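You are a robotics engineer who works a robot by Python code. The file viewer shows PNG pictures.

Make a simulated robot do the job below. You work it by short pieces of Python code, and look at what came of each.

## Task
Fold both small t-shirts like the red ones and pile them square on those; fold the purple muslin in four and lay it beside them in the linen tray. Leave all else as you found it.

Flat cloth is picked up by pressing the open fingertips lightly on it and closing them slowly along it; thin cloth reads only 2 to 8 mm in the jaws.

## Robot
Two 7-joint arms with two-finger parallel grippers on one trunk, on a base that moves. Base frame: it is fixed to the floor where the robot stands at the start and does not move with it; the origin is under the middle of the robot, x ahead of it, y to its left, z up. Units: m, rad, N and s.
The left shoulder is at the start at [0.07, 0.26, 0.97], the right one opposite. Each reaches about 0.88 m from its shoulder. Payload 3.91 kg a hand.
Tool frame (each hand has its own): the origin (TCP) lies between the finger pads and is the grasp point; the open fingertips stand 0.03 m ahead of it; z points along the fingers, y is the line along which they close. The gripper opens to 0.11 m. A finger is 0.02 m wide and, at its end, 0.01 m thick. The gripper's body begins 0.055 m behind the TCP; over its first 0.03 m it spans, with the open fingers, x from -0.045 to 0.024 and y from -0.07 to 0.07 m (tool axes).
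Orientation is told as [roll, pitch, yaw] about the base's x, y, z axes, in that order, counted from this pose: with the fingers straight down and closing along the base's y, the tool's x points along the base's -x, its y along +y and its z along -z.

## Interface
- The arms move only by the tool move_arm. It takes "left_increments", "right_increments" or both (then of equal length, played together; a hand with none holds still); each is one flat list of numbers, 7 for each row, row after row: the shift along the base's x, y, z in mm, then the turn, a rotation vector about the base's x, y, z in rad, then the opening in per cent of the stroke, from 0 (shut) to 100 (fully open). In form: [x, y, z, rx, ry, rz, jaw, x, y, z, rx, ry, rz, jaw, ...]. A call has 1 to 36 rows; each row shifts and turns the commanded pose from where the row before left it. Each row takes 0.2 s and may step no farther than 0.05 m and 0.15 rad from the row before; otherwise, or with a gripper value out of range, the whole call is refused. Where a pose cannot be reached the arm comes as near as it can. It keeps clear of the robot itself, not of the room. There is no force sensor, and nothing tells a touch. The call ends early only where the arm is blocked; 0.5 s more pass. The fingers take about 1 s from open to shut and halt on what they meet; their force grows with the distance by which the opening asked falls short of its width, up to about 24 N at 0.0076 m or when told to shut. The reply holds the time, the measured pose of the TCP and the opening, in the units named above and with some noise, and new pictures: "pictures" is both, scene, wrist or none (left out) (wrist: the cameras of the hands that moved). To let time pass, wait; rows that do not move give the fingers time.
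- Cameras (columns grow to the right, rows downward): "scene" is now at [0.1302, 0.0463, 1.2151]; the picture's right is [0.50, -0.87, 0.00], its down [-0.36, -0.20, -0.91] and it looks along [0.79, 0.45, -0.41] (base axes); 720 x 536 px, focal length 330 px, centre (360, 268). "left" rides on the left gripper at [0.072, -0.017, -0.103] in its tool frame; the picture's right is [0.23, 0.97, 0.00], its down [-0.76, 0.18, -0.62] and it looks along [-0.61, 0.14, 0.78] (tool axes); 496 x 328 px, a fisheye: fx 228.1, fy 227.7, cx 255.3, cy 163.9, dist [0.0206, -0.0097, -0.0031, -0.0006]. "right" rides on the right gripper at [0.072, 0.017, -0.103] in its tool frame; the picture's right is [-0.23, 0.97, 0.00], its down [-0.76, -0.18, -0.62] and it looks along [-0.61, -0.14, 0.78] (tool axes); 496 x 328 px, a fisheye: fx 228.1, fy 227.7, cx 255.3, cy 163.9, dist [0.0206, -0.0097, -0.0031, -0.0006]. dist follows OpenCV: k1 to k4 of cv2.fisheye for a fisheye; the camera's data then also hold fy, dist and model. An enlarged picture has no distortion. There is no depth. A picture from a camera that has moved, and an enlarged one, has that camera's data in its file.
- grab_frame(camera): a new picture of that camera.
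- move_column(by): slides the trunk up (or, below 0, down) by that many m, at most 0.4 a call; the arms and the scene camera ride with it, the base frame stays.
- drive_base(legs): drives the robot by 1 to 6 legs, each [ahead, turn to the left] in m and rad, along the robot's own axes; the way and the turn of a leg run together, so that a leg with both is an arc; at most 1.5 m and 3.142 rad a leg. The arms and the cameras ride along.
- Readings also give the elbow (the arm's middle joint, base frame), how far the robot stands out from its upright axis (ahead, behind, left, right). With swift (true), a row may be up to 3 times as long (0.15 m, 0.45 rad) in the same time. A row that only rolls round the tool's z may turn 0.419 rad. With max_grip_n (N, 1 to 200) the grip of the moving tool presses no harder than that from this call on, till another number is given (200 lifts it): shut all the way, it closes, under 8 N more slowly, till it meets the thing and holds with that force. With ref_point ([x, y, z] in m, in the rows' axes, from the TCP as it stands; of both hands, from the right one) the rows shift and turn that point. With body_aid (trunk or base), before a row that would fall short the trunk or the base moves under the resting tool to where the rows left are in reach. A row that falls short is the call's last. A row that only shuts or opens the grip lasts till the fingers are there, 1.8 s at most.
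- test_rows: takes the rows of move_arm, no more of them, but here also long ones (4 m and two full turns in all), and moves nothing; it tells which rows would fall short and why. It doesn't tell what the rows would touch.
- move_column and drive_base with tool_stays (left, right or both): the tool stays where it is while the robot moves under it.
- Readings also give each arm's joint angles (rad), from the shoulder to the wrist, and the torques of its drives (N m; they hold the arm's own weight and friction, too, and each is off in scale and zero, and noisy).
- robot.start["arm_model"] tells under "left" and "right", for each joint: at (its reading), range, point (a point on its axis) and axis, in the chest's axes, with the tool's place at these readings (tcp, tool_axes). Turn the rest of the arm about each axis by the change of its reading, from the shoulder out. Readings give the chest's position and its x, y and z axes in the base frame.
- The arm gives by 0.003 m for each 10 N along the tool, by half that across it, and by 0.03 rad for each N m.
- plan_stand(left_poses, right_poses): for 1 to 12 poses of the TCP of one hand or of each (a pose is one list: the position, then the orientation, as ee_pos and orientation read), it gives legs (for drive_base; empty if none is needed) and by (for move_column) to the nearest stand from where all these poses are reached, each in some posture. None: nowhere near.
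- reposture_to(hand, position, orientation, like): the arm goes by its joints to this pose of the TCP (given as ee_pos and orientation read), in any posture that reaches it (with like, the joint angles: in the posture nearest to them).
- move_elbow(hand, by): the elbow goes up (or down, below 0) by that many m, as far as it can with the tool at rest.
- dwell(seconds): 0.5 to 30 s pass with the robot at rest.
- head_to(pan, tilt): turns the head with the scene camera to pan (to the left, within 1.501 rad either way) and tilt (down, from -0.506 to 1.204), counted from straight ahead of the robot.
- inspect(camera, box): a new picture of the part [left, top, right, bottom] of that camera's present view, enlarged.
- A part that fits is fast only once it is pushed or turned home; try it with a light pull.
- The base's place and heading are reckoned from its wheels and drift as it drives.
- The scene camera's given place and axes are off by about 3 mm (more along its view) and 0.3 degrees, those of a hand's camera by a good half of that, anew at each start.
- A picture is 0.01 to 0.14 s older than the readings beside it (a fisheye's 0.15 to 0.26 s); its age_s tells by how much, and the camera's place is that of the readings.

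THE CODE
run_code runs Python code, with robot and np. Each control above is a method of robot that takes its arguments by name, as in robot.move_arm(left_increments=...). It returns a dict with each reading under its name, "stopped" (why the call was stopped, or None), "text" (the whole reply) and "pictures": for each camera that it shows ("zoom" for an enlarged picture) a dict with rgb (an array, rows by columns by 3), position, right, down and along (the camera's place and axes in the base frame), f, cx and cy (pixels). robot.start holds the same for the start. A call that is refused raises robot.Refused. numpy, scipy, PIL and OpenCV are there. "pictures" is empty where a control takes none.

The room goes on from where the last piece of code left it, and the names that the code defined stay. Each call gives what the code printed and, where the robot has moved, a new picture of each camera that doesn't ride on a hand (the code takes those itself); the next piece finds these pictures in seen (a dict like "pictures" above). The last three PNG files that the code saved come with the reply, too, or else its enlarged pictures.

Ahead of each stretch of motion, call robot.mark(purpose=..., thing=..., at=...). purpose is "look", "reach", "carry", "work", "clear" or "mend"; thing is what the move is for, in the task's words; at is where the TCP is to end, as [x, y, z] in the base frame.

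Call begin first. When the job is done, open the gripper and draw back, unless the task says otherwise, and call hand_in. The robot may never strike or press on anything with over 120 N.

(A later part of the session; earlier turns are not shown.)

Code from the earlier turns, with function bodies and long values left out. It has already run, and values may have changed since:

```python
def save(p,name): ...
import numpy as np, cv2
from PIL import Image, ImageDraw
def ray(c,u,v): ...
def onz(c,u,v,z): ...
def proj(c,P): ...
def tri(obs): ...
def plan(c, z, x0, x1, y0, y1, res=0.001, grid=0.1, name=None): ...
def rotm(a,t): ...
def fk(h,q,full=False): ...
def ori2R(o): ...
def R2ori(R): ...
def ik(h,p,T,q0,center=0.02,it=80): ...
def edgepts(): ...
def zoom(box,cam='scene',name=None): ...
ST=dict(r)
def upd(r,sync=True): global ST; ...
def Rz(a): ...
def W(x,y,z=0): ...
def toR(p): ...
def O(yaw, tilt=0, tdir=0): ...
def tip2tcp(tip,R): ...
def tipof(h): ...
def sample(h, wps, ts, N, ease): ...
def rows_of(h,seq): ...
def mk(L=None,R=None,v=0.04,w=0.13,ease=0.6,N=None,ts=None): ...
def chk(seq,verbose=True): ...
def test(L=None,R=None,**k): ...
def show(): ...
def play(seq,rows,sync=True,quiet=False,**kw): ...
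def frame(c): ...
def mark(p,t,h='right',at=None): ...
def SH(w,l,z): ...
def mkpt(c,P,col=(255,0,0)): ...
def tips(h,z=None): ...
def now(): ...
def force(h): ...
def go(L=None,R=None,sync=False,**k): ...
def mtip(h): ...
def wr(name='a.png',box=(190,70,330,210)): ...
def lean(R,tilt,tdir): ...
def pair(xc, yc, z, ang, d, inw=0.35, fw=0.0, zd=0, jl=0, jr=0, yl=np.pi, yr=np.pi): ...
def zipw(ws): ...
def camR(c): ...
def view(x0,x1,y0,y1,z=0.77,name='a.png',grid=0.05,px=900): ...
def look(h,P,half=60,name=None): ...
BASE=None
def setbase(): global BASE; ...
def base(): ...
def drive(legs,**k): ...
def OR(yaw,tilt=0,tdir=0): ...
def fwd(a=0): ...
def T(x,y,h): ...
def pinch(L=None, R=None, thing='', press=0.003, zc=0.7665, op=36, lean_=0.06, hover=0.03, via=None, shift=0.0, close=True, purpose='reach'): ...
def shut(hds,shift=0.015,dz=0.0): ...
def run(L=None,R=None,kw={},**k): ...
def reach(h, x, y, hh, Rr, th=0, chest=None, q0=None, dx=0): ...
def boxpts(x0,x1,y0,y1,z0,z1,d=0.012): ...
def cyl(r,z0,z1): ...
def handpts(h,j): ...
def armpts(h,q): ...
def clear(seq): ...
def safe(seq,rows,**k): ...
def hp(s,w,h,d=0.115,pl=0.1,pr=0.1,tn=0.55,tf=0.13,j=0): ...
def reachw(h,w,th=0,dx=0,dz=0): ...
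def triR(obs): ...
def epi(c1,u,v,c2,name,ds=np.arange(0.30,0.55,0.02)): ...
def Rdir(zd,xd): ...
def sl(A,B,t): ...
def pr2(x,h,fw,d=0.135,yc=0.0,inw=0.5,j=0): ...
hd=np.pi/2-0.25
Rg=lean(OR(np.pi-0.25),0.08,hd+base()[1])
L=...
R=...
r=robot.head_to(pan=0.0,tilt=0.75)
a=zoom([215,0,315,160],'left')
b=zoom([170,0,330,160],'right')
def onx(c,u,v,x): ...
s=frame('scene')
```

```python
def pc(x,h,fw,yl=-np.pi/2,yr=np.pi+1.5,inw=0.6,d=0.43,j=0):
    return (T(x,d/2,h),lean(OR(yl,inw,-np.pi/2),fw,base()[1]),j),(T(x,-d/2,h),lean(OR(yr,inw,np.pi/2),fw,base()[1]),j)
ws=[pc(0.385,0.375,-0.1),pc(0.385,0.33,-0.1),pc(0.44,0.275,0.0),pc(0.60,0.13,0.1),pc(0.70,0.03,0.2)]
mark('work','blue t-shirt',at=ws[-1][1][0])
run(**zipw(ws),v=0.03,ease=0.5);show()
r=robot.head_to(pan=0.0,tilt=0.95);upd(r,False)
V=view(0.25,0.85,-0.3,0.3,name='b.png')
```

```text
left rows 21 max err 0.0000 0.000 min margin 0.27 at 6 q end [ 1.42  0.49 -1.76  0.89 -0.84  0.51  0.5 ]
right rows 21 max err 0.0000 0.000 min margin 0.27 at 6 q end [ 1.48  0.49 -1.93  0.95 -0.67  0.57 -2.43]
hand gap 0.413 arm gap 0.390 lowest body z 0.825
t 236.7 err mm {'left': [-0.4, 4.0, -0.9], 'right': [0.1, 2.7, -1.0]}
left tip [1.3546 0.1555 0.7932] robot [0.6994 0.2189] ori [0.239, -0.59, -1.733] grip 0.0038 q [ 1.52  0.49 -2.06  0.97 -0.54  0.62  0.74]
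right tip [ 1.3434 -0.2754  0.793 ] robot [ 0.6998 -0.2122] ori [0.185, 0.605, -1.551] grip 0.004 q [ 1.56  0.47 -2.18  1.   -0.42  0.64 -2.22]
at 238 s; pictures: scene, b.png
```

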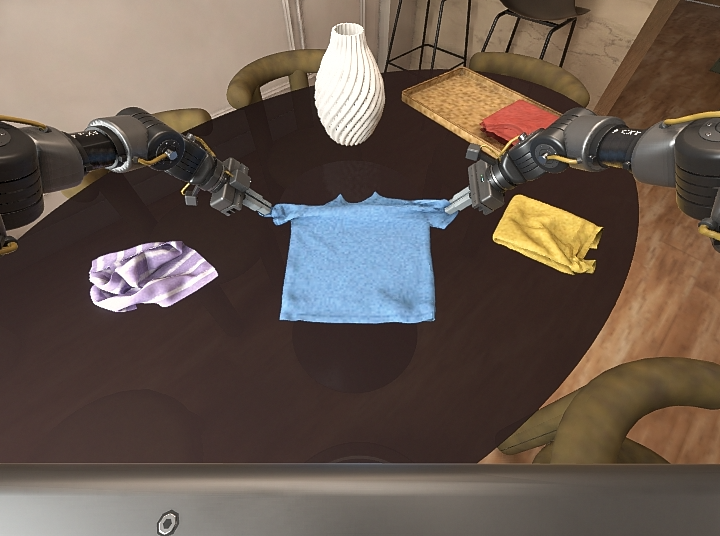

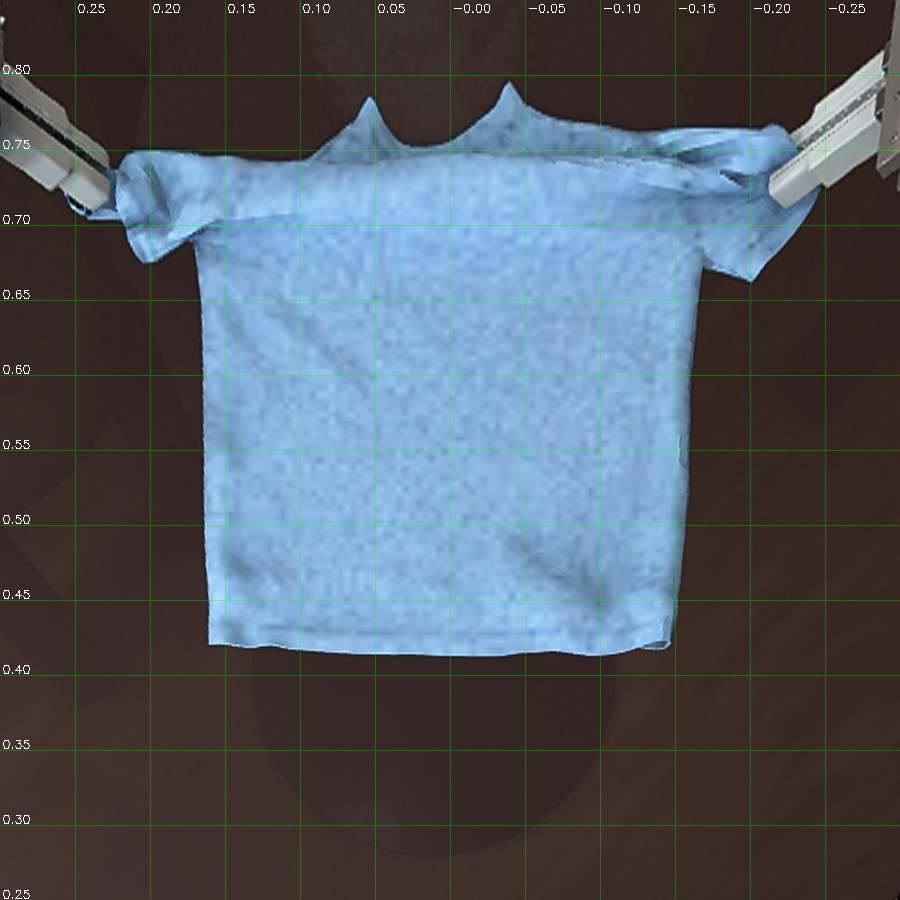

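```python
w1=pc(0.70,0.028,0.2,j=25,d=0.435);w2=pc(0.70,0.06,0.2,j=35,d=0.51)
L=[w1[0],w2[0],(T(0.45,0.24,0.12),OR(-2.36,0.0,0),42)];R=[w1[1],w2[1],(T(0.45,-0.24,0.12),OR(np.pi+0.3,0.0,0),42)]
mark('clear','blue t-shirt',at=R[-1][0])
run(L,R,ts=[0,2,4,13],ease=0.2);show()
V=view(0.3,0.9,-0.3,0.3,name='b.png');zoom([255,175,470,335],name='a.png');
```

```text
left rows 15 max err 0.0000 0.000 min margin 0.32 at 14 q end [ 1.97  0.58 -2.1   2.13 -1.14  0.12  0.7 ]
right rows 15 max err 0.0000 0.000 min margin 0.31 at 13 q end [ 1.96  0.59 -2.09  2.13 -1.15  0.12 -0.38]
hand gap 0.328 arm gap 0.353 lowest body z 0.823
t 241.7 err mm {'left': [-0.6, 4.6, -1.3], 'right': [-2.8, -0.2, -0.6]}
left tip [1.1052 0.1878 0.8827] robot [0.4492 0.2444] ori [0.002, -0.006, -2.387] grip 0.0461 q [ 2.02  0.57 -2.2   2.14 -1.06  0.13  0.69]
right tip [ 1.0901 -0.2966  0.8834] robot [ 0.4472 -0.2402] ori [0.0, 0.0, -2.872] grip 0.0468 q [ 1.93  0.6  -2.04  2.14 -1.19  0.11 -0.38]
at 242 s; pictures: scene, b.png, a.png
```

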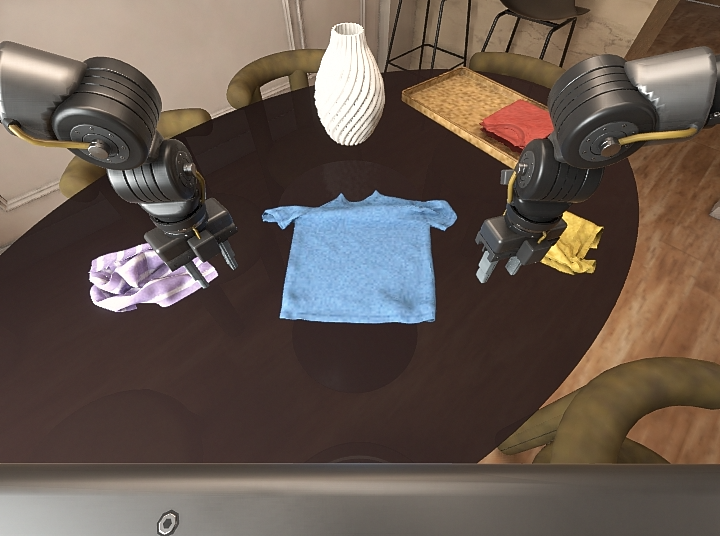

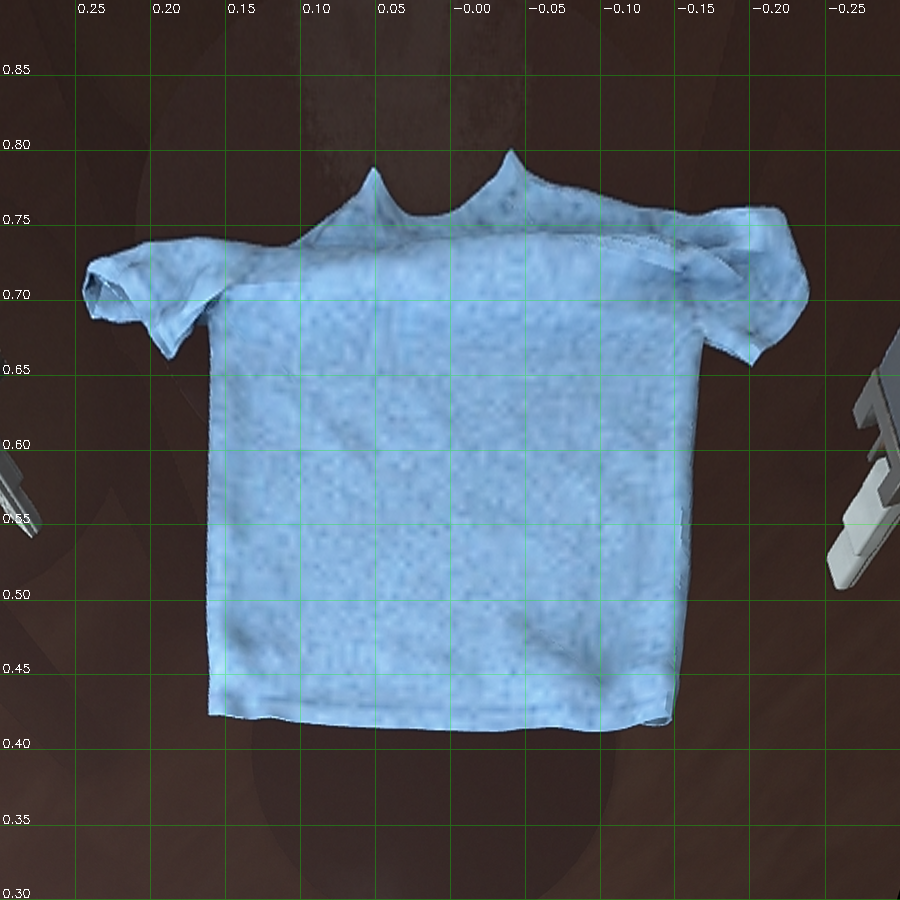

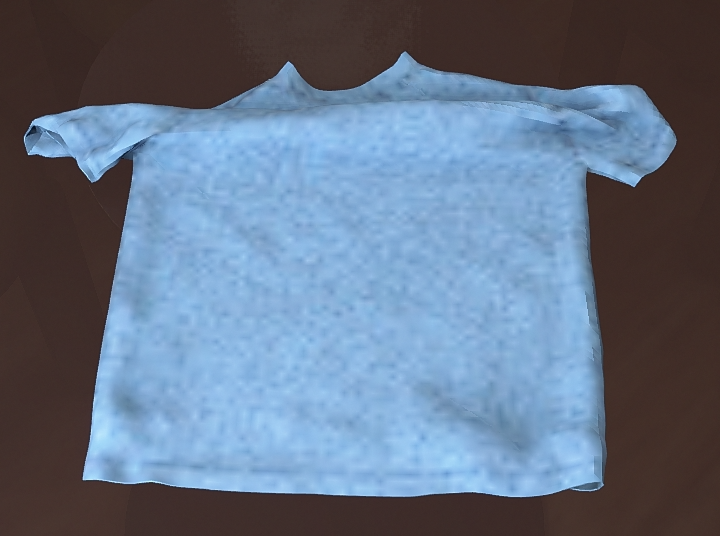

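```python
B=pinch(L=(0.4345,0.1495,-np.pi/4,-2.36),R=(0.428,-0.136,np.pi/4,2.36),thing='blue t-shirt',op=44,close=False,press=0.0025)
show();wr(box=(170,60,350,240))
```

```text
left rows 11 max err 0.0000 0.000 min margin 0.36 at 1 q end [ 1.63  0.37 -2.07  2.04 -1.07 -0.2   0.82]
right rows 11 max err 0.0000 0.000 min margin 0.32 at 0 q end [ 1.63  0.32 -2.08  2.04 -1.07 -0.21  0.87]
t 244.3 err mm {'left': [-1.4, 2.5, 3.1], 'right': [-0.8, 1.2, 3.0]}
left tip [1.0866 0.0958 0.7671] robot [0.4331 0.1519] ori [0.062, 0.001, -2.385] grip 0.0475 q [ 1.71  0.32 -2.2   2.05 -0.95 -0.18  0.84]
right tip [ 1.073  -0.1907  0.767 ] robot [ 0.4272 -0.1348] ori [-0.061, 0.002, 2.329] grip 0.0475 q [ 1.62  0.33 -2.05  2.04 -1.1  -0.21  0.87]
at 244 s; pictures: scene, a.png
```

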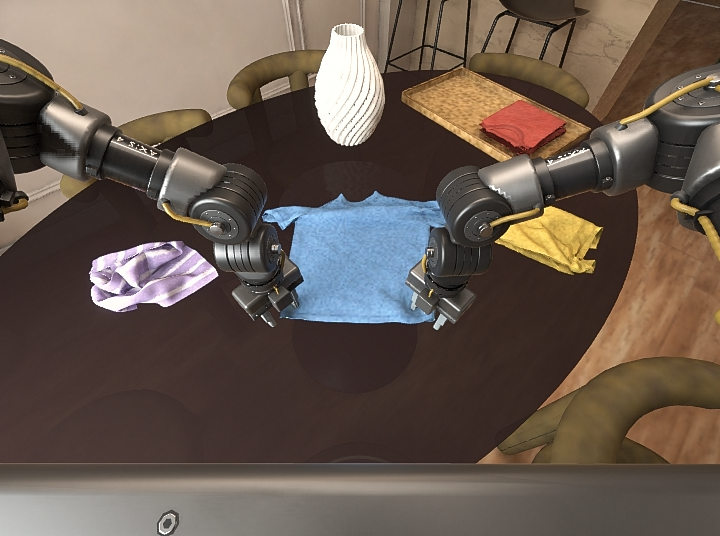

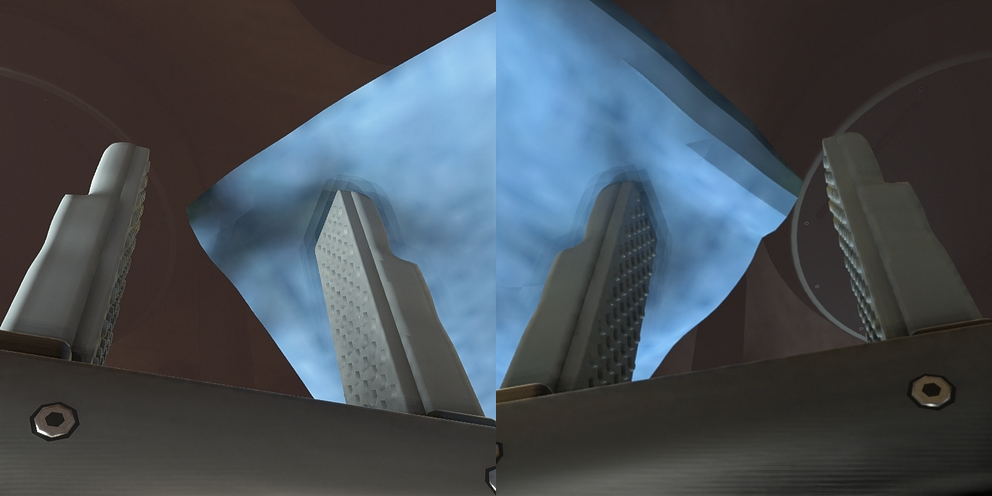

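```python
shut({'left':-np.pi/4,'right':np.pi/4},0.015,0.0005);wr(box=(170,60,350,240))
assert min(ST['left_grip_width'],ST['right_grip_width'])>0.0025
print(np.linalg.norm(tipof('left')-tipof('right')))
def ph(x,h,fw,yw,inw,d=0.262,yc=0.007,j=0):
    return (T(x,yc+d/2,h),lean(OR(-yw,inw,-np.pi/2),fw,base()[1]),j),(T(x,yc-d/2,h),lean(OR(yw,inw,np.pi/2),fw,base()[1]),j)
ws=[ph(0.46,0.06,0.15,2.25,0.2),ph(0.58,0.25,0.15,1.85,0.5),ph(0.70,0.48,0.3,np.pi/2,0.6)]
mark('work','blue t-shirt',at=ws[-1][1][0])
run(**zipw(ws),v=0.035,ease=0.6);r=robot.head_to(pan=0.0,tilt=0.7);upd(r,False);show()
zoom([240,70,480,330],name='b.png');wr('c.png',box=(100,0,420,320))
```

```text
t 246.3 err mm {'left': [-1.3, 3.4, 2.4], 'right': [-0.7, -0.2, 2.2]}
left tip [1.0971 0.0857 0.7671] robot [0.4438 0.1421] ori [0.066, 0.0, -2.386] grip 0.0042 q [ 1.71  0.3  -2.19  2.   -0.95 -0.15  0.83]
right tip [ 1.0841 -0.1816  0.7669] robot [ 0.4381 -0.1255] ori [-0.068, 0.001, 2.331] grip 0.0037 q [ 1.62  0.31 -2.04  2.   -1.1  -0.19  0.86]
0.2643667165856444
left rows 16 max err 0.0000 0.000 min margin 0.38 at 2 q end [ 2.25  0.24 -2.13  0.8  -0.96  1.06  0.89]
right rows 16 max err 0.0000 0.000 min margin 0.39 at 0 q end [ 2.25  0.22 -2.11  0.8  -0.96  1.04  0.92]
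hand gap 0.136 arm gap 0.178 lowest body z 0.858
t 250.0 err mm {'left': [0.6, 0.7, 0.1], 'right': [0.0, 2.3, 2.6]}
left tip [1.3535 0.0758 1.2442] robot [0.7004 0.1391] ori [0.363, -0.568, -1.798] grip 0.0036 q [ 2.24  0.24 -2.1   0.78 -1.    1.05  0.85]
right tip [ 1.3457 -0.1851  1.2468] robot [ 0.6997 -0.1219] ori [-0.361, -0.567, 1.741] grip 0.0037 q [ 2.22  0.18 -2.04  0.68 -1.15  1.03  0.74]
at 254 s; pictures: scene, a.png, b.png, c.png
```

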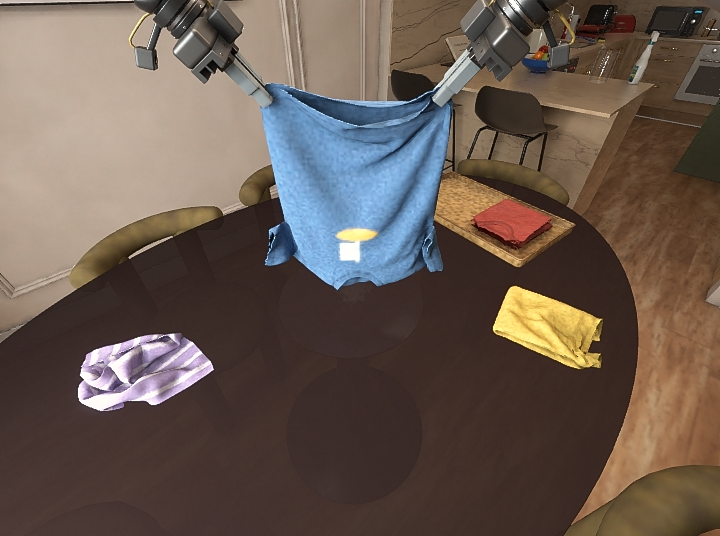

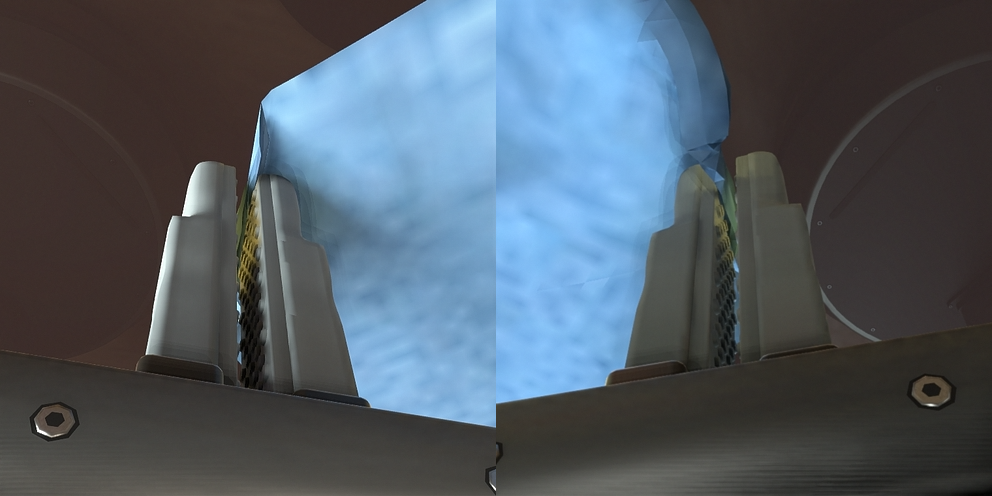

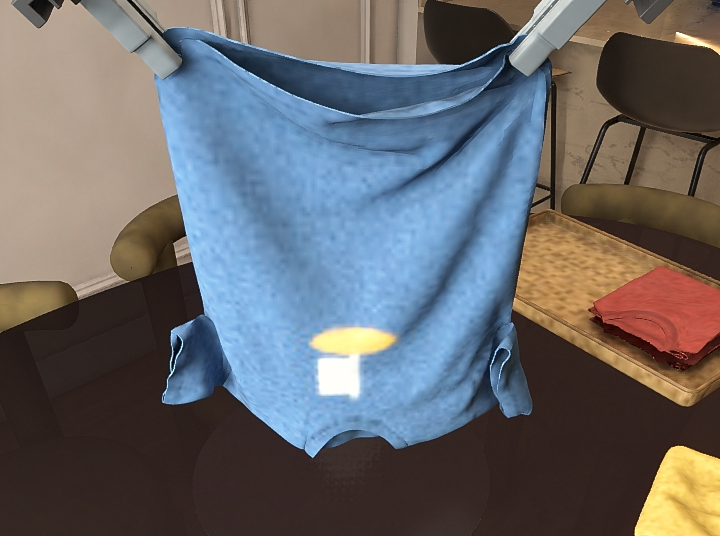

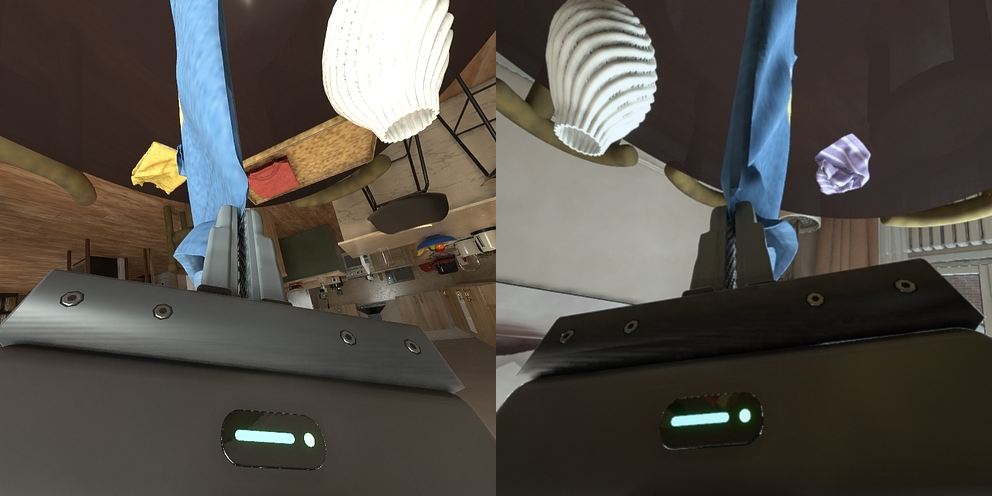

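```python
ws=[ph(0.765,0.455,0.5,np.pi/2,0.55,0.268),ph(0.765,0.42,0.5,np.pi/2,0.55,0.268),ph(0.725,0.385,0.4,np.pi/2,0.55,0.268),ph(0.665,0.345,0.25,np.pi/2,0.55,0.268)]
mark('work','blue t-shirt',at=T(0.35,-0.13,0.04))
run(**zipw(ws),v=0.025,ease=0.5);show()
zoom([240,100,480,330],name='b.png');
```

```text
left rows 10 max err 0.0000 0.000 min margin 0.34 at 1 q end [ 2.06  0.48 -1.84  1.3  -1.    0.59  1.  ]
right rows 10 max err 0.0000 0.000 min margin 0.36 at 1 q end [ 2.05  0.46 -1.83  1.3  -1.    0.58  1.02]
hand gap 0.247 arm gap 0.334 lowest body z 1.145
t 258.2 err mm {'left': [-0.7, 1.5, -2.8], 'right': [0.7, 0.5, -0.9]}
left tip [1.3173 0.0801 1.1062] robot [0.6642 0.1425] ori [0.29, -0.533, -1.752] grip 0.0039 q [ 2.07  0.49 -1.88  1.31 -0.96  0.61  1.01]
right tip [ 1.3115 -0.1888  1.1081] robot [ 0.6656 -0.1265] ori [-0.29, -0.529, 1.697] grip 0.0034 q [ 1.99  0.46 -1.69  1.26 -1.13  0.52  0.94]
at 259 s; pictures: scene, b.png
```

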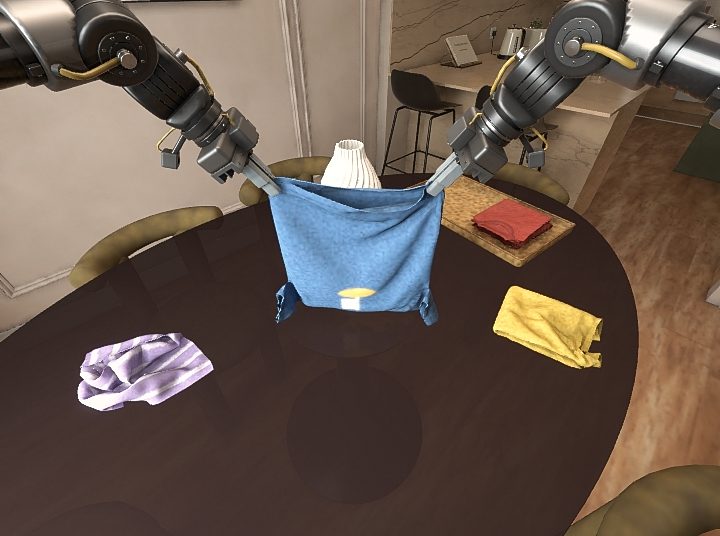

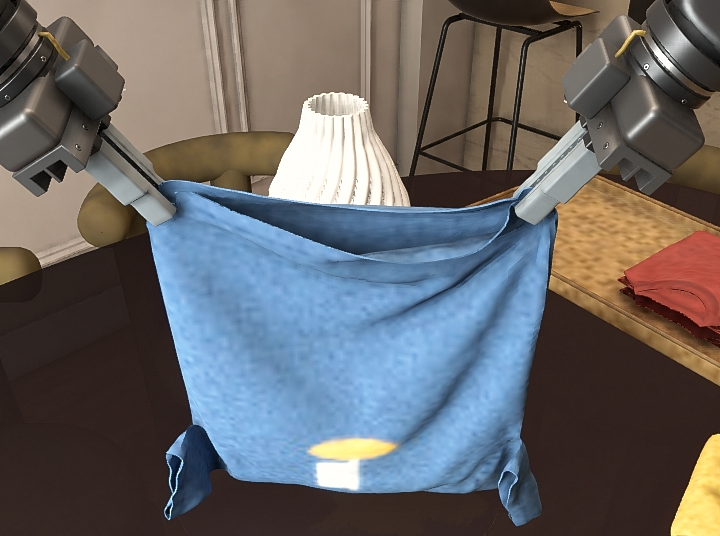

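```python
ws=[ph(0.61,0.33,0.15,np.pi/2,0.55,0.268),ph(0.555,0.295,0.05,np.pi/2,0.55,0.268)]
run(**zipw(ws),v=0.025,ease=0.5);show()
zoom([230,150,490,380],name='b.png');
```

```text
left rows 5 max err 0.0000 0.000 min margin 0.47 at 2 q end [ 2.03  0.65 -1.8   1.72 -0.99  0.55  1.28]
right rows 5 max err 0.0000 0.000 min margin 0.39 at 0 q end [ 2.02  0.62 -1.78  1.72 -0.99  0.53  1.31]
hand gap 0.251 arm gap 0.334 lowest body z 1.104
t 260.6 err mm {'left': [-2.9, 1.9, -0.3], 'right': [-0.1, 0.9, 1.7]}
left tip [1.2055 0.0835 1.0587] robot [0.5523 0.1428] ori [0.063, -0.549, -1.624] grip 0.0039 q [ 2.02  0.66 -1.79  1.73 -1.    0.54  1.29]
right tip [ 1.2009 -0.1855  1.0606] robot [ 0.555  -0.1262] ori [-0.064, -0.547, 1.578] grip 0.0034 q [ 1.89  0.63 -1.55  1.69 -1.19  0.47  1.24]
at 262 s; pictures: scene, b.png
```

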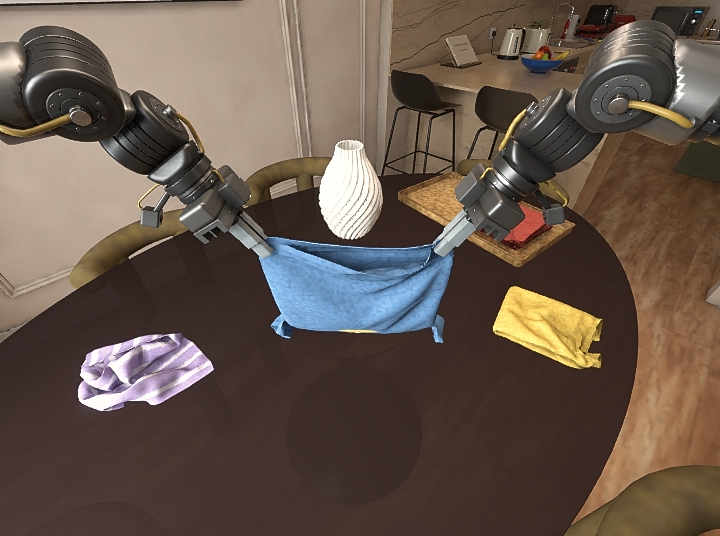

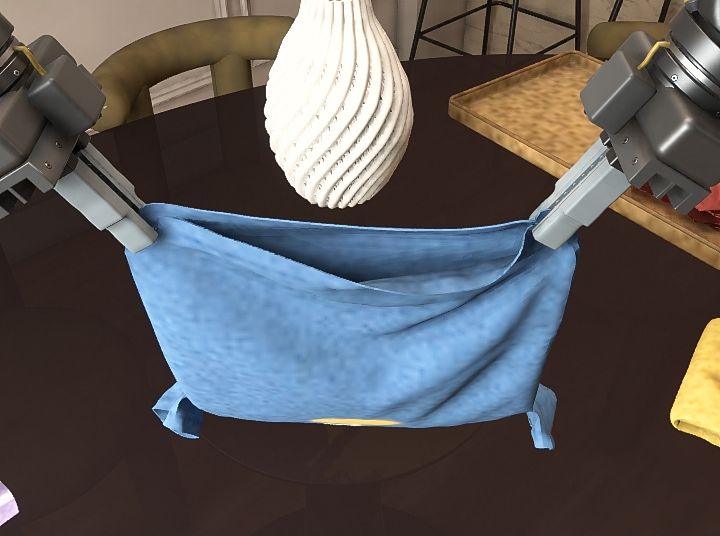

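```python
ws=[ph(0.45,0.19,0.0,1.7,0.5,0.268),ph(0.34,0.075,0.0,1.95,0.45,0.268),ph(0.305,0.018,0.0,2.15,0.4,0.268)]
run(**zipw(ws),v=0.03,ease=0.5);show()
r=robot.head_to(pan=0.0,tilt=1.0);upd(r,False)
V=view(0.22,0.82,-0.3,0.3,name='b.png')
```

```text
left rows 13 max err 0.0000 0.000 min margin 0.03 at 11 q end [ 1.4   0.69 -1.91  2.48 -0.95 -0.47  1.  ]
right rows 13 max err 0.0000 0.000 min margin 0.04 at 11 q end [ 1.41  0.64 -1.91  2.47 -0.95 -0.48  1.05]
hand gap 0.227 arm gap 0.290 lowest body z 0.838
t 264.7 err mm {'left': [2.8, 2.6, -0.2], 'right': [1.4, 0.4, 0.3]}
left tip [0.9609 0.0908 0.7818] robot [0.3076 0.1436] ori [0.228, -0.336, -2.214] grip 0.0039 q [ 1.47  0.69 -2.    2.46 -0.86 -0.47  0.96]
right tip [ 0.9525 -0.179   0.7823] robot [ 0.3064 -0.1264] ori [-0.23, -0.336, 2.158] grip 0.0034 q [ 1.31  0.66 -1.77  2.47 -1.07 -0.47  1.05]
at 266 s; pictures: scene, b.png
```

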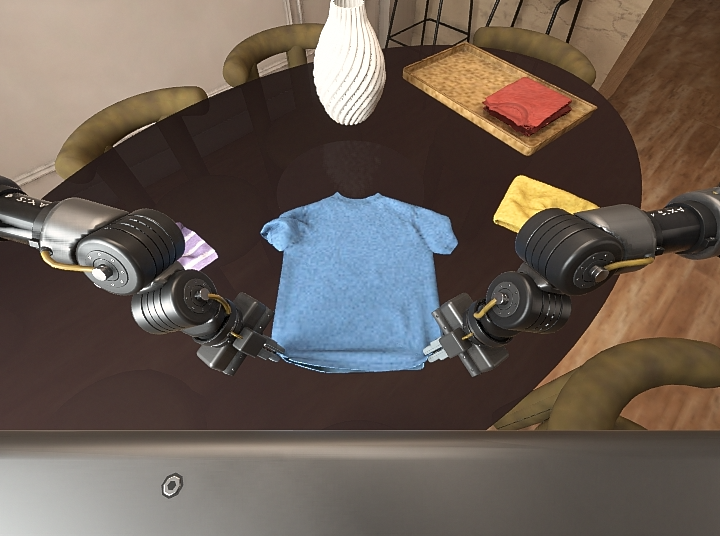

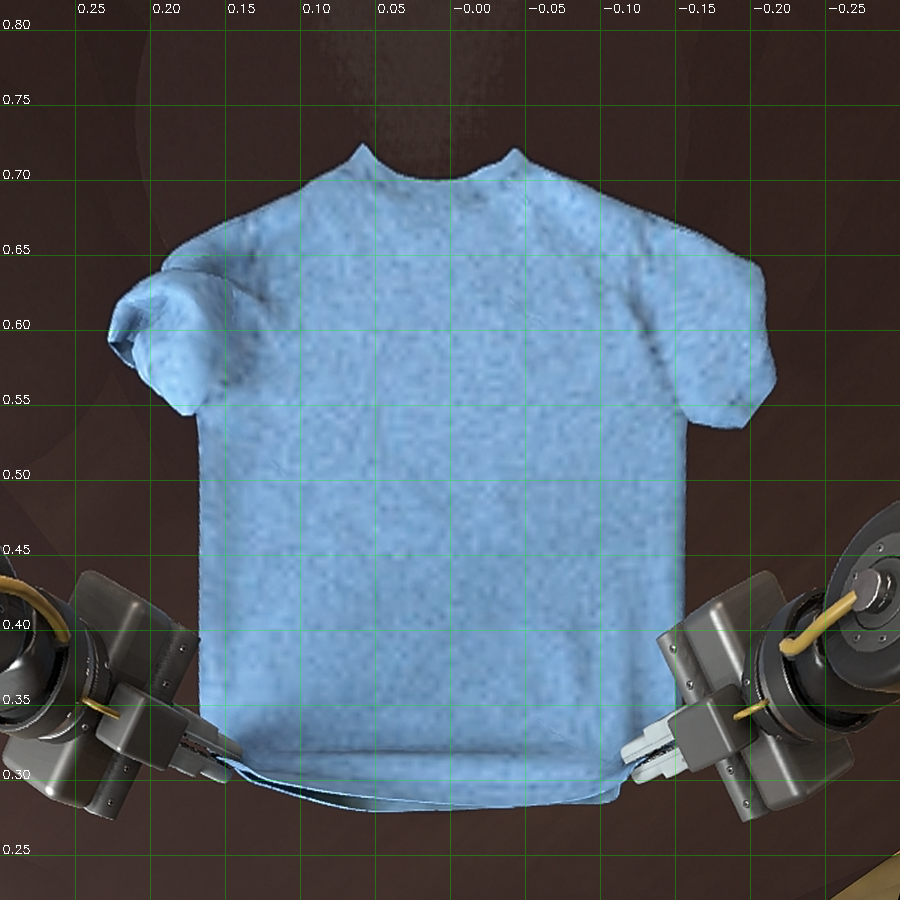

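```python
w1=ph(0.304,0.018,0.0,2.15,0.4,0.272,j=20);w2=ph(0.29,0.035,-0.1,2.2,0.3,0.33,j=28)
L=[w1[0],w2[0],(T(0.36,0.24,0.13),OR(-2.6,0.0,0),38)];R=[w1[1],w2[1],(T(0.50,-0.24,0.15),OR(2.7,0.0,0),38)]
mark('clear','blue t-shirt',at=R[-1][0])
run(L,R,ts=[0,2,4.5,11],ease=0.2);show()
V=view(0.22,0.82,-0.3,0.3,name='b.png');ZS=zoom([245,190,335,270],name='a.png')
a=look('left',T(0.6,0.2,0.02),30);b=look('right',T(0.6,-0.2,0.01),40);Image.fromarray(np.hstack([a['rgb'],b['rgb']])).save('c.png')
```

```text
left rows 12 max err 0.0201 0.054 min margin 0.00 at 4 q end [ 2.04  0.59 -2.12  2.49 -1.1   0.03  0.76]
right rows 12 max err 0.0034 0.009 min margin 0.00 at 5 q end [ 2.02  0.53 -2.12  1.94 -1.15  0.25  0.22]
Traceback (most recent call last):
  File "code100", line 5, in <module>
    run(L,R,ts=[0,2,4.5,11],ease=0.2);show()
    ~~~^^^^^^^^^^^^^^^^^^^^^^^^^^^^^^
  File "code46", line 9, in run
    seq,rows=mk(L,R,**k);return safe(seq,rows,**kw)
                                ~~~~^^^^^^^^^^^^^^^
  File "code52", line 29, in safe
    if o[:,0].max()>0.002 or o[:,1].max()>0.02: raise RuntimeError('reach '+h)
                                                ^^^^^^^^^^^^^^^^^^^^^^^^^^^^^^
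RuntimeError: reach left
at 266 s; pictures: none, as the robot has not moved
```

```python
w1=ph(0.304,0.018,-0.05,2.15,0.38,0.272,j=20);w2=ph(0.292,0.033,-0.28,2.2,0.25,0.325,j=28);w3=ph(0.33,0.08,-0.25,2.4,0.15,0.39,j=33)
L=[w1[0],w2[0],w3[0],(T(0.42,0.23,0.14),OR(-2.7,0.0,0),38)];R=[w1[1],w2[1],w3[1],(T(0.50,-0.24,0.15),OR(2.7,0.0,0),38)]
run(L,R,ts=[0,2,4.5,7,12],ease=0.2);show()
V=view(0.22,0.82,-0.3,0.3,name='b.png');ZS=zoom([245,190,335,270],name='a.png')
a=look('left',T(0.6,0.2,0.02),30);b=look('right',T(0.6,-0.2,0.01),40);Image.fromarray(np.hstack([a['rgb'],b['rgb']])).save('c.png')
```

```text
left rows 12 max err 0.0000 0.000 min margin 0.05 at 0 q end [ 2.03  0.57 -2.09  2.26 -1.13  0.14  0.49]
right rows 12 max err 0.0000 0.000 min margin 0.05 at 0 q end [ 2.03  0.53 -2.13  1.94 -1.14  0.26  0.22]
hand gap 0.226 arm gap 0.285 lowest body z 0.839
t 269.2 err mm {'left': [-1.7, 2.6, 0.0], 'right': [1.4, 1.6, 0.2]}
left tip [1.0738 0.1767 0.904 ] robot [0.4181 0.2325] ori [0.0, -0.005, -2.729] grip 0.042 q [ 1.98  0.61 -2.    2.26 -1.22  0.14  0.47]
right tip [ 1.1444 -0.2963  0.9142] robot [ 0.5014 -0.2385] ori [0.002, 0.003, 2.673] grip 0.0413 q [ 1.96  0.56 -2.01  1.92 -1.25  0.23  0.2 ]
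at 269 s; pictures: scene, b.png, a.png, c.png
```

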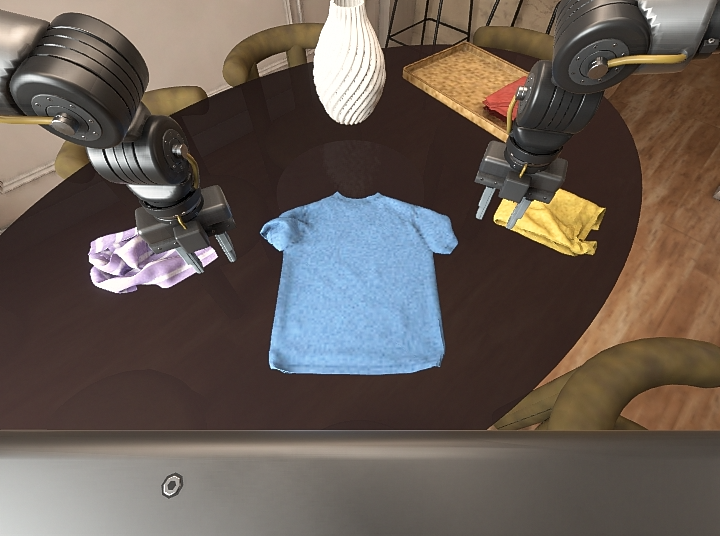

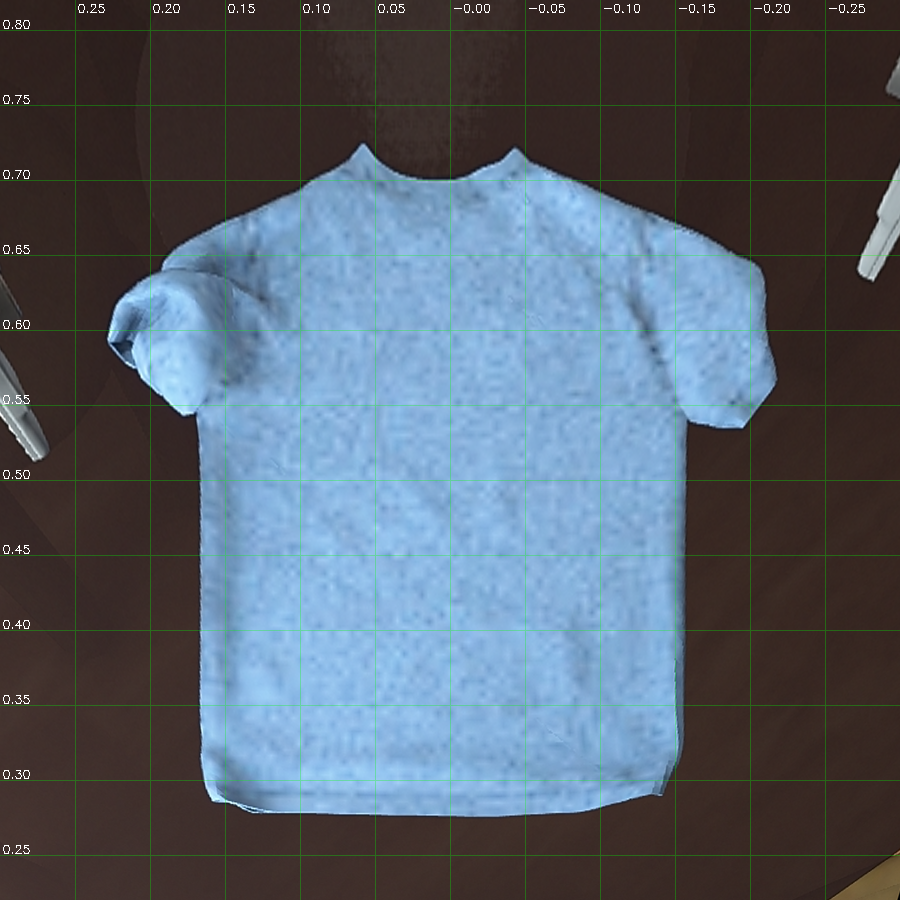

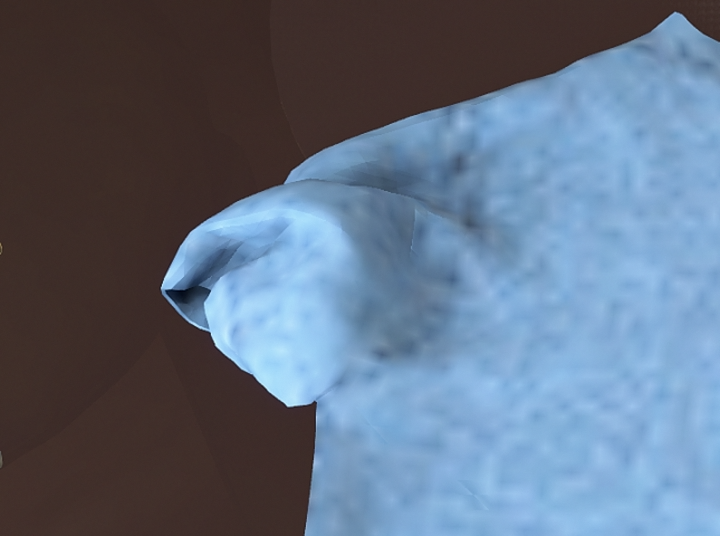

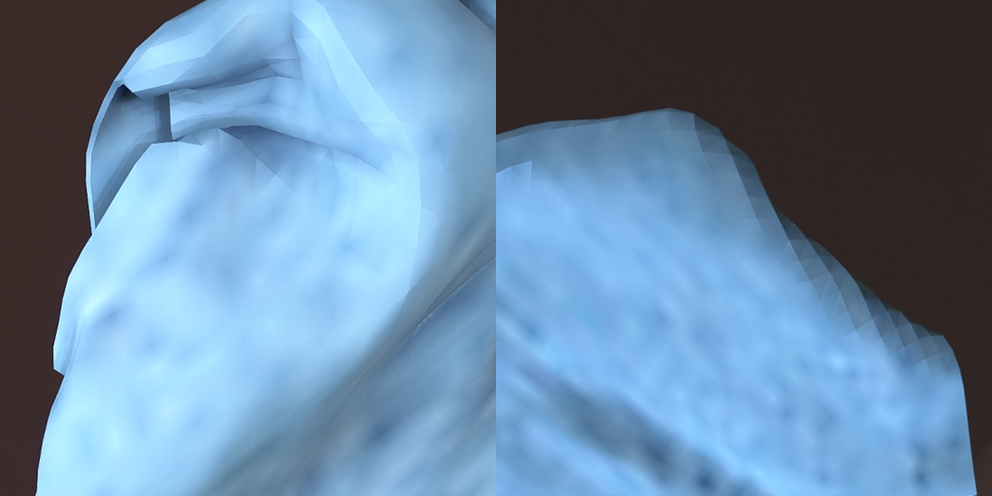

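```python
print('tip',*triR([(ZS,162,290),(a,122,85)]));print('low',*triR([(ZS,208,330),(a,93,235)]));print('botcorner',*triR([(ZS,288,406),(a,38,490)]))
def reachb(h,w,back,th):
    c,a=base();c2=c+back*np.array([np.cos(a+th/2),np.sin(a+th/2),0]);A=Rz(-a-th);p=A@(tip2tcp(w[0],w[1])-c2)
    q,ep,er,mg=ik(h,p,A@w[1],np.array(ST[h+'_joint angles']),it=60)
    return ('%.2f e%.2f'%(mg,q[3]) if ep<1e-3 and er<0.01 else '    -     ')
for back in(-0.03,-0.06):
  for th in(0.25,0.33,0.42):
    print(back,th,'L',reachb('left',(T(0.308,0.155,0),OR(np.pi)),back,th),[reachb('left',(T(0.308,0.065,0.02),OR(np.pi,t,np.pi/2)),back,th) for t in(0,0.25)],
      'R',[reachb('right',(T(0.59,0.215,0.01),OR(np.pi,t,0)),back,th) for t in(0.15,0.3,0.45)],reachb('right',(T(0.59,-0.02,0.03),OR(np.pi,0.6,np.pi/2)),back,th))
```

```text
tip [0.5792 0.2201 0.7864] [0.001, 0.001]
low [0.5679 0.2046 0.7798] [0.0012, 0.0012]
botcorner [0.5395 0.1752 0.7762] [0.0011, 0.0011]
-0.03 0.25 L 0.38 e2.10 ['0.23 e1.99', '0.01 e1.84'] R ['    -     ', '    -     ', '0.05 e0.66'] 0.67 e1.53
-0.03 0.33 L 0.37 e2.03 ['0.17 e1.92', '    -     '] R ['0.04 e0.56', '0.13 e0.72', '0.17 e0.87'] 0.68 e1.62
-0.03 0.42 L 0.33 e1.94 ['0.10 e1.84', '    -     '] R ['0.25 e0.78', '0.28 e0.95', '0.25 e1.07'] 0.70 e1.71
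-0.06 0.25 L 0.38 e2.00 ['0.26 e1.89', '0.03 e1.75'] R ['    -     ', '    -     ', '    -     '] 0.66 e1.38
-0.06 0.33 L 0.38 e1.92 ['0.19 e1.82', '    -     '] R ['    -     ', '0.02 e0.47', '0.13 e0.64'] 0.67 e1.48
-0.06 0.42 L 0.33 e1.84 ['0.12 e1.74', '    -     '] R ['0.14 e0.53', '0.24 e0.71', '0.26 e0.88'] 0.69 e1.58
at 269 s; pictures: none, as the robot has not moved
```

```python
mark('reach','blue t-shirt',at=T(0.58,0.21,0.15))
Hs=base()[1]
r=drive([[-0.04,0.40]])
# work in a frame along the shirt from here on
REAL=BASE;BASE=(BASE[0],Hs)
V=view(0.27,0.82,-0.25,0.3,name='b.png')
```

```text
t 271.2 base [0.6138, -0.0487, 0.386] (array([ 0.6107, -0.0492,  1.1588]), np.float64(0.3894756624805175))
at 271 s; pictures: scene, b.png
```

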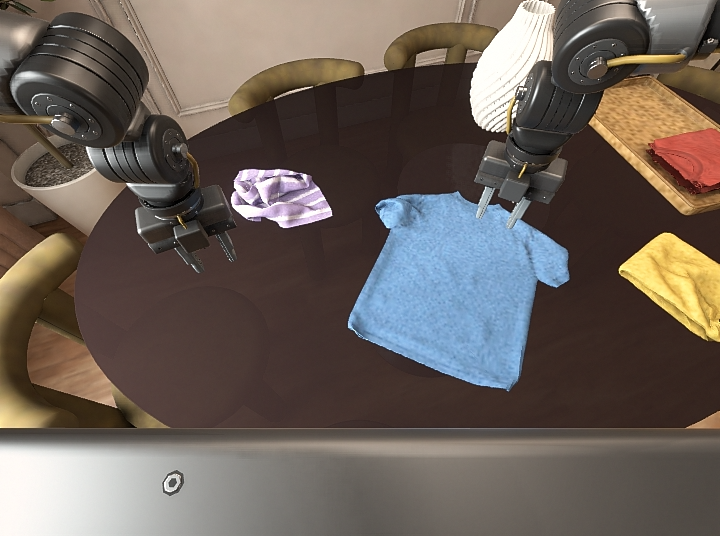

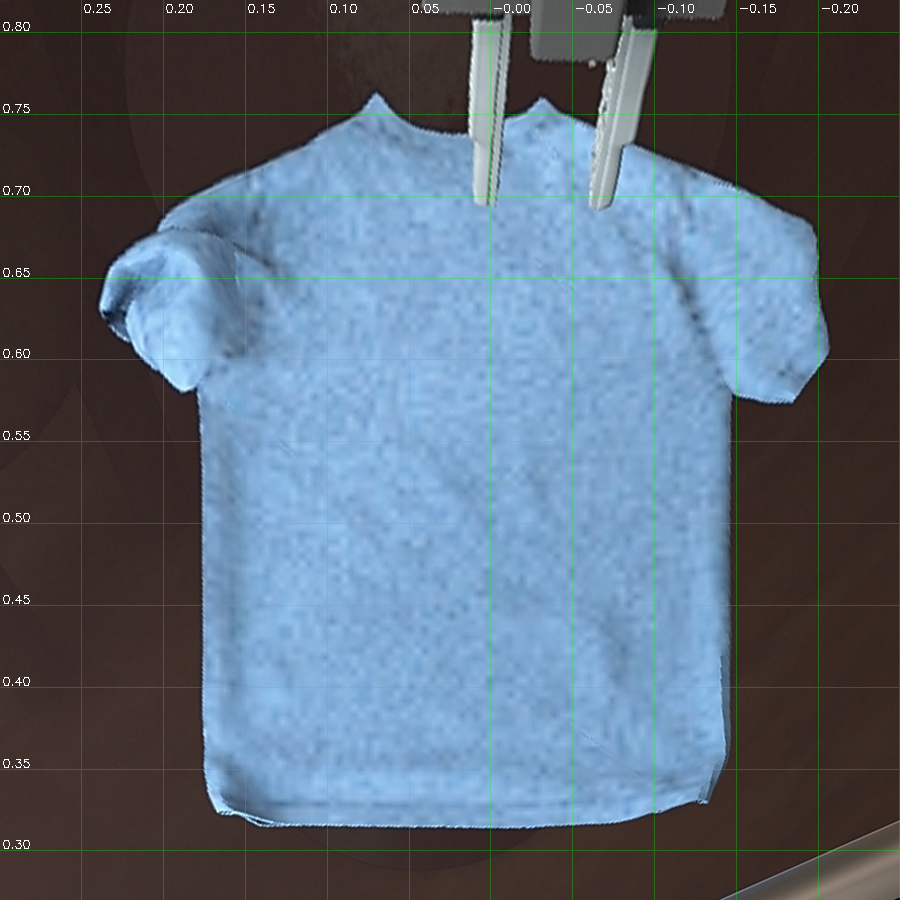

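```python
def realhead(): A=np.array(ST['chest axes']);return np.arctan2(A[0][1],A[0][0])
_clear=clear
def clear(seq):
    global BASE
    keep=BASE;BASE=(BASE[0],realhead())
    try: return _clear(seq)
    finally: BASE=keep
_reachw=reachw
def reachw(h,w,th=0,dx=0,dz=0):
    global BASE
    keep=BASE;BASE=(BASE[0],realhead())
    try: return _reachw(h,w,th,dx,dz)
    finally: BASE=keep
RLg=lean(OR(np.pi),0.06,-np.pi/2+base()[1]);RRg=OR(np.pi+0.45,0.28,0.45)
mark('reach','blue t-shirt',at=T(0.624,0.218,0.04))
run(L=[(T(0.345,0.175,0.06),RLg,37),(T(0.346,0.163,0.0),RLg,37)],R=[(T(0.615,0.19,0.09),RRg,42),(T(0.625,0.219,0.013),RRg,42)],ease=0.8,v=0.035);show()
wr(box=(160,50,360,250))
```

```text
left rows 11 max err 0.0000 0.000 min margin 0.25 at 0 q end [ 1.62 -0.01 -2.02  1.93 -1.07 -0.11 -0.09]
right rows 11 max err 0.0000 0.000 min margin 0.30 at 0 q end [ 1.55  0.   -1.97  1.08 -1.08 -0.08 -0.49]
hand gap 0.070 arm gap 0.079 lowest body z 0.845
t 273.8 err mm {'left': [0.4, -1.7, 2.1], 'right': [-2.8, 0.4, -0.0]}
left tip [0.9615 0.1028 0.766 ] robot [0.3465 0.1615] ori [0.056, 0.002, 3.117] grip 0.042 q [ 1.63 -0.02 -2.03  1.93 -1.07 -0.1  -0.08]
right tip [1.2386 0.1533 0.777 ] robot [0.6221 0.2194] ori [-0.003, 0.278, -2.718] grip 0.0454 q [ 1.63 -0.04 -2.17  1.13 -0.94  0.04 -0.35]
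at 274 s; pictures: scene, a.png
```

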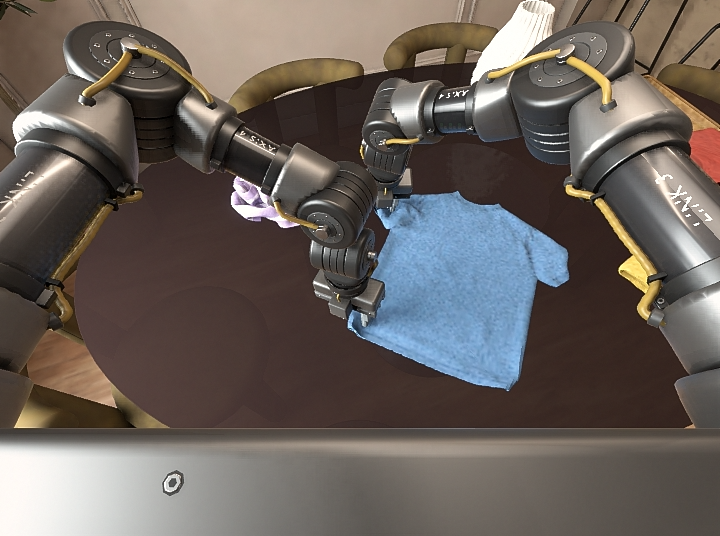

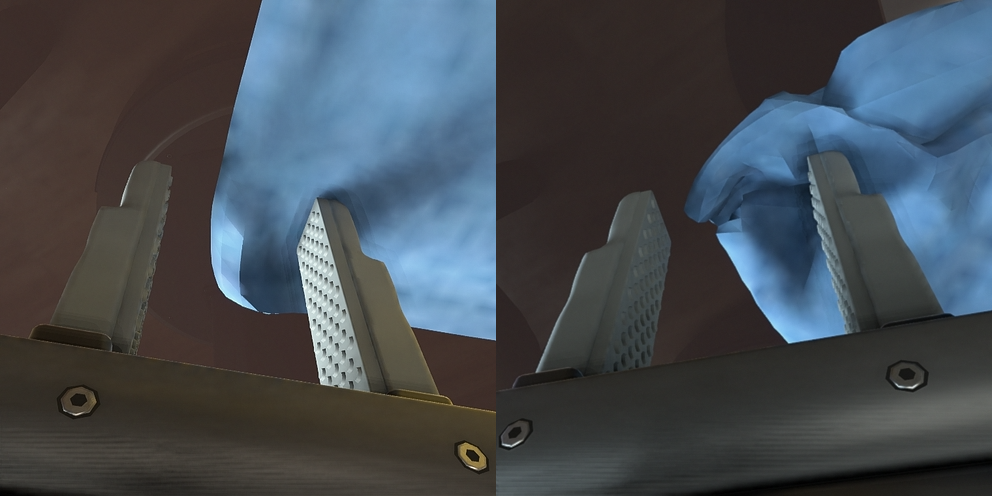

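```python
shut({'left':-np.pi/2,'right':-np.pi/2+0.45},0.014,0.0)
assert min(ST['left_grip_width'],ST['right_grip_width'])>0.0015
L=[(T(0.346,0.143,0.016),OR(np.pi),0),(T(0.346,0.128,0.03),OR(np.pi),0)]
R=[(T(0.625,0.20,0.06),OR(np.pi+0.3,0.25,0.5),0),(T(0.618,0.155,0.10),OR(np.pi+0.1,0.25,0.9),0)]
mark('work','blue t-shirt',at=R[-1][0])
run(L,R,v=0.022);show()
V=view(0.27,0.82,-0.25,0.3,name='b.png');wr(box=(130,0,390,260));zoom([350,150,480,260],name='c.png');
```

```text
t 276.0 err mm {'left': [-0.1, -0.1, 2.6], 'right': [-0.4, -1.4, 0.9]}
left tip [0.9606 0.0904 0.7667] robot [0.346 0.149] ori [0.056, 0.002, 3.115] grip 0.0035 q [ 1.62 -0.05 -2.02  1.92 -1.08 -0.1  -0.05]
right tip [1.2468 0.1387 0.7781] robot [0.6307 0.205 ] ori [0.001, 0.28, -2.72] grip 0.0024 q [ 1.64  0.   -2.17  1.17 -0.93  0.03 -0.36]
left rows 5 max err 0.0000 0.000 min margin 0.25 at 4 q end [ 1.71 -0.15 -2.    1.92 -1.1  -0.02  0.05]
right rows 5 max err 0.0000 0.000 min margin 0.36 at 2 q end [ 1.75  0.27 -1.94  1.47 -1.08  0.04 -0.03]
hand gap 0.080 arm gap 0.090 lowest body z 0.852
t 277.5 err mm {'left': [-0.6, 2.7, 0.2], 'right': [-0.7, -2.6, 0.9]}
left tip [0.9595 0.072  0.7942] robot [0.3454 0.1306] ori [0.002, 0.0, 3.116] grip 0.0034 q [ 1.69 -0.14 -1.98  1.92 -1.13 -0.03  0.05]
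right tip [1.2319 0.0865 0.8649] robot [0.6173 0.1524] ori [-0.183, 0.174, -3.078] grip 0.0024 q [ 1.77  0.26 -1.97  1.48 -1.06  0.04 -0.02]
at 278 s; pictures: scene, b.png, a.png, c.png
```

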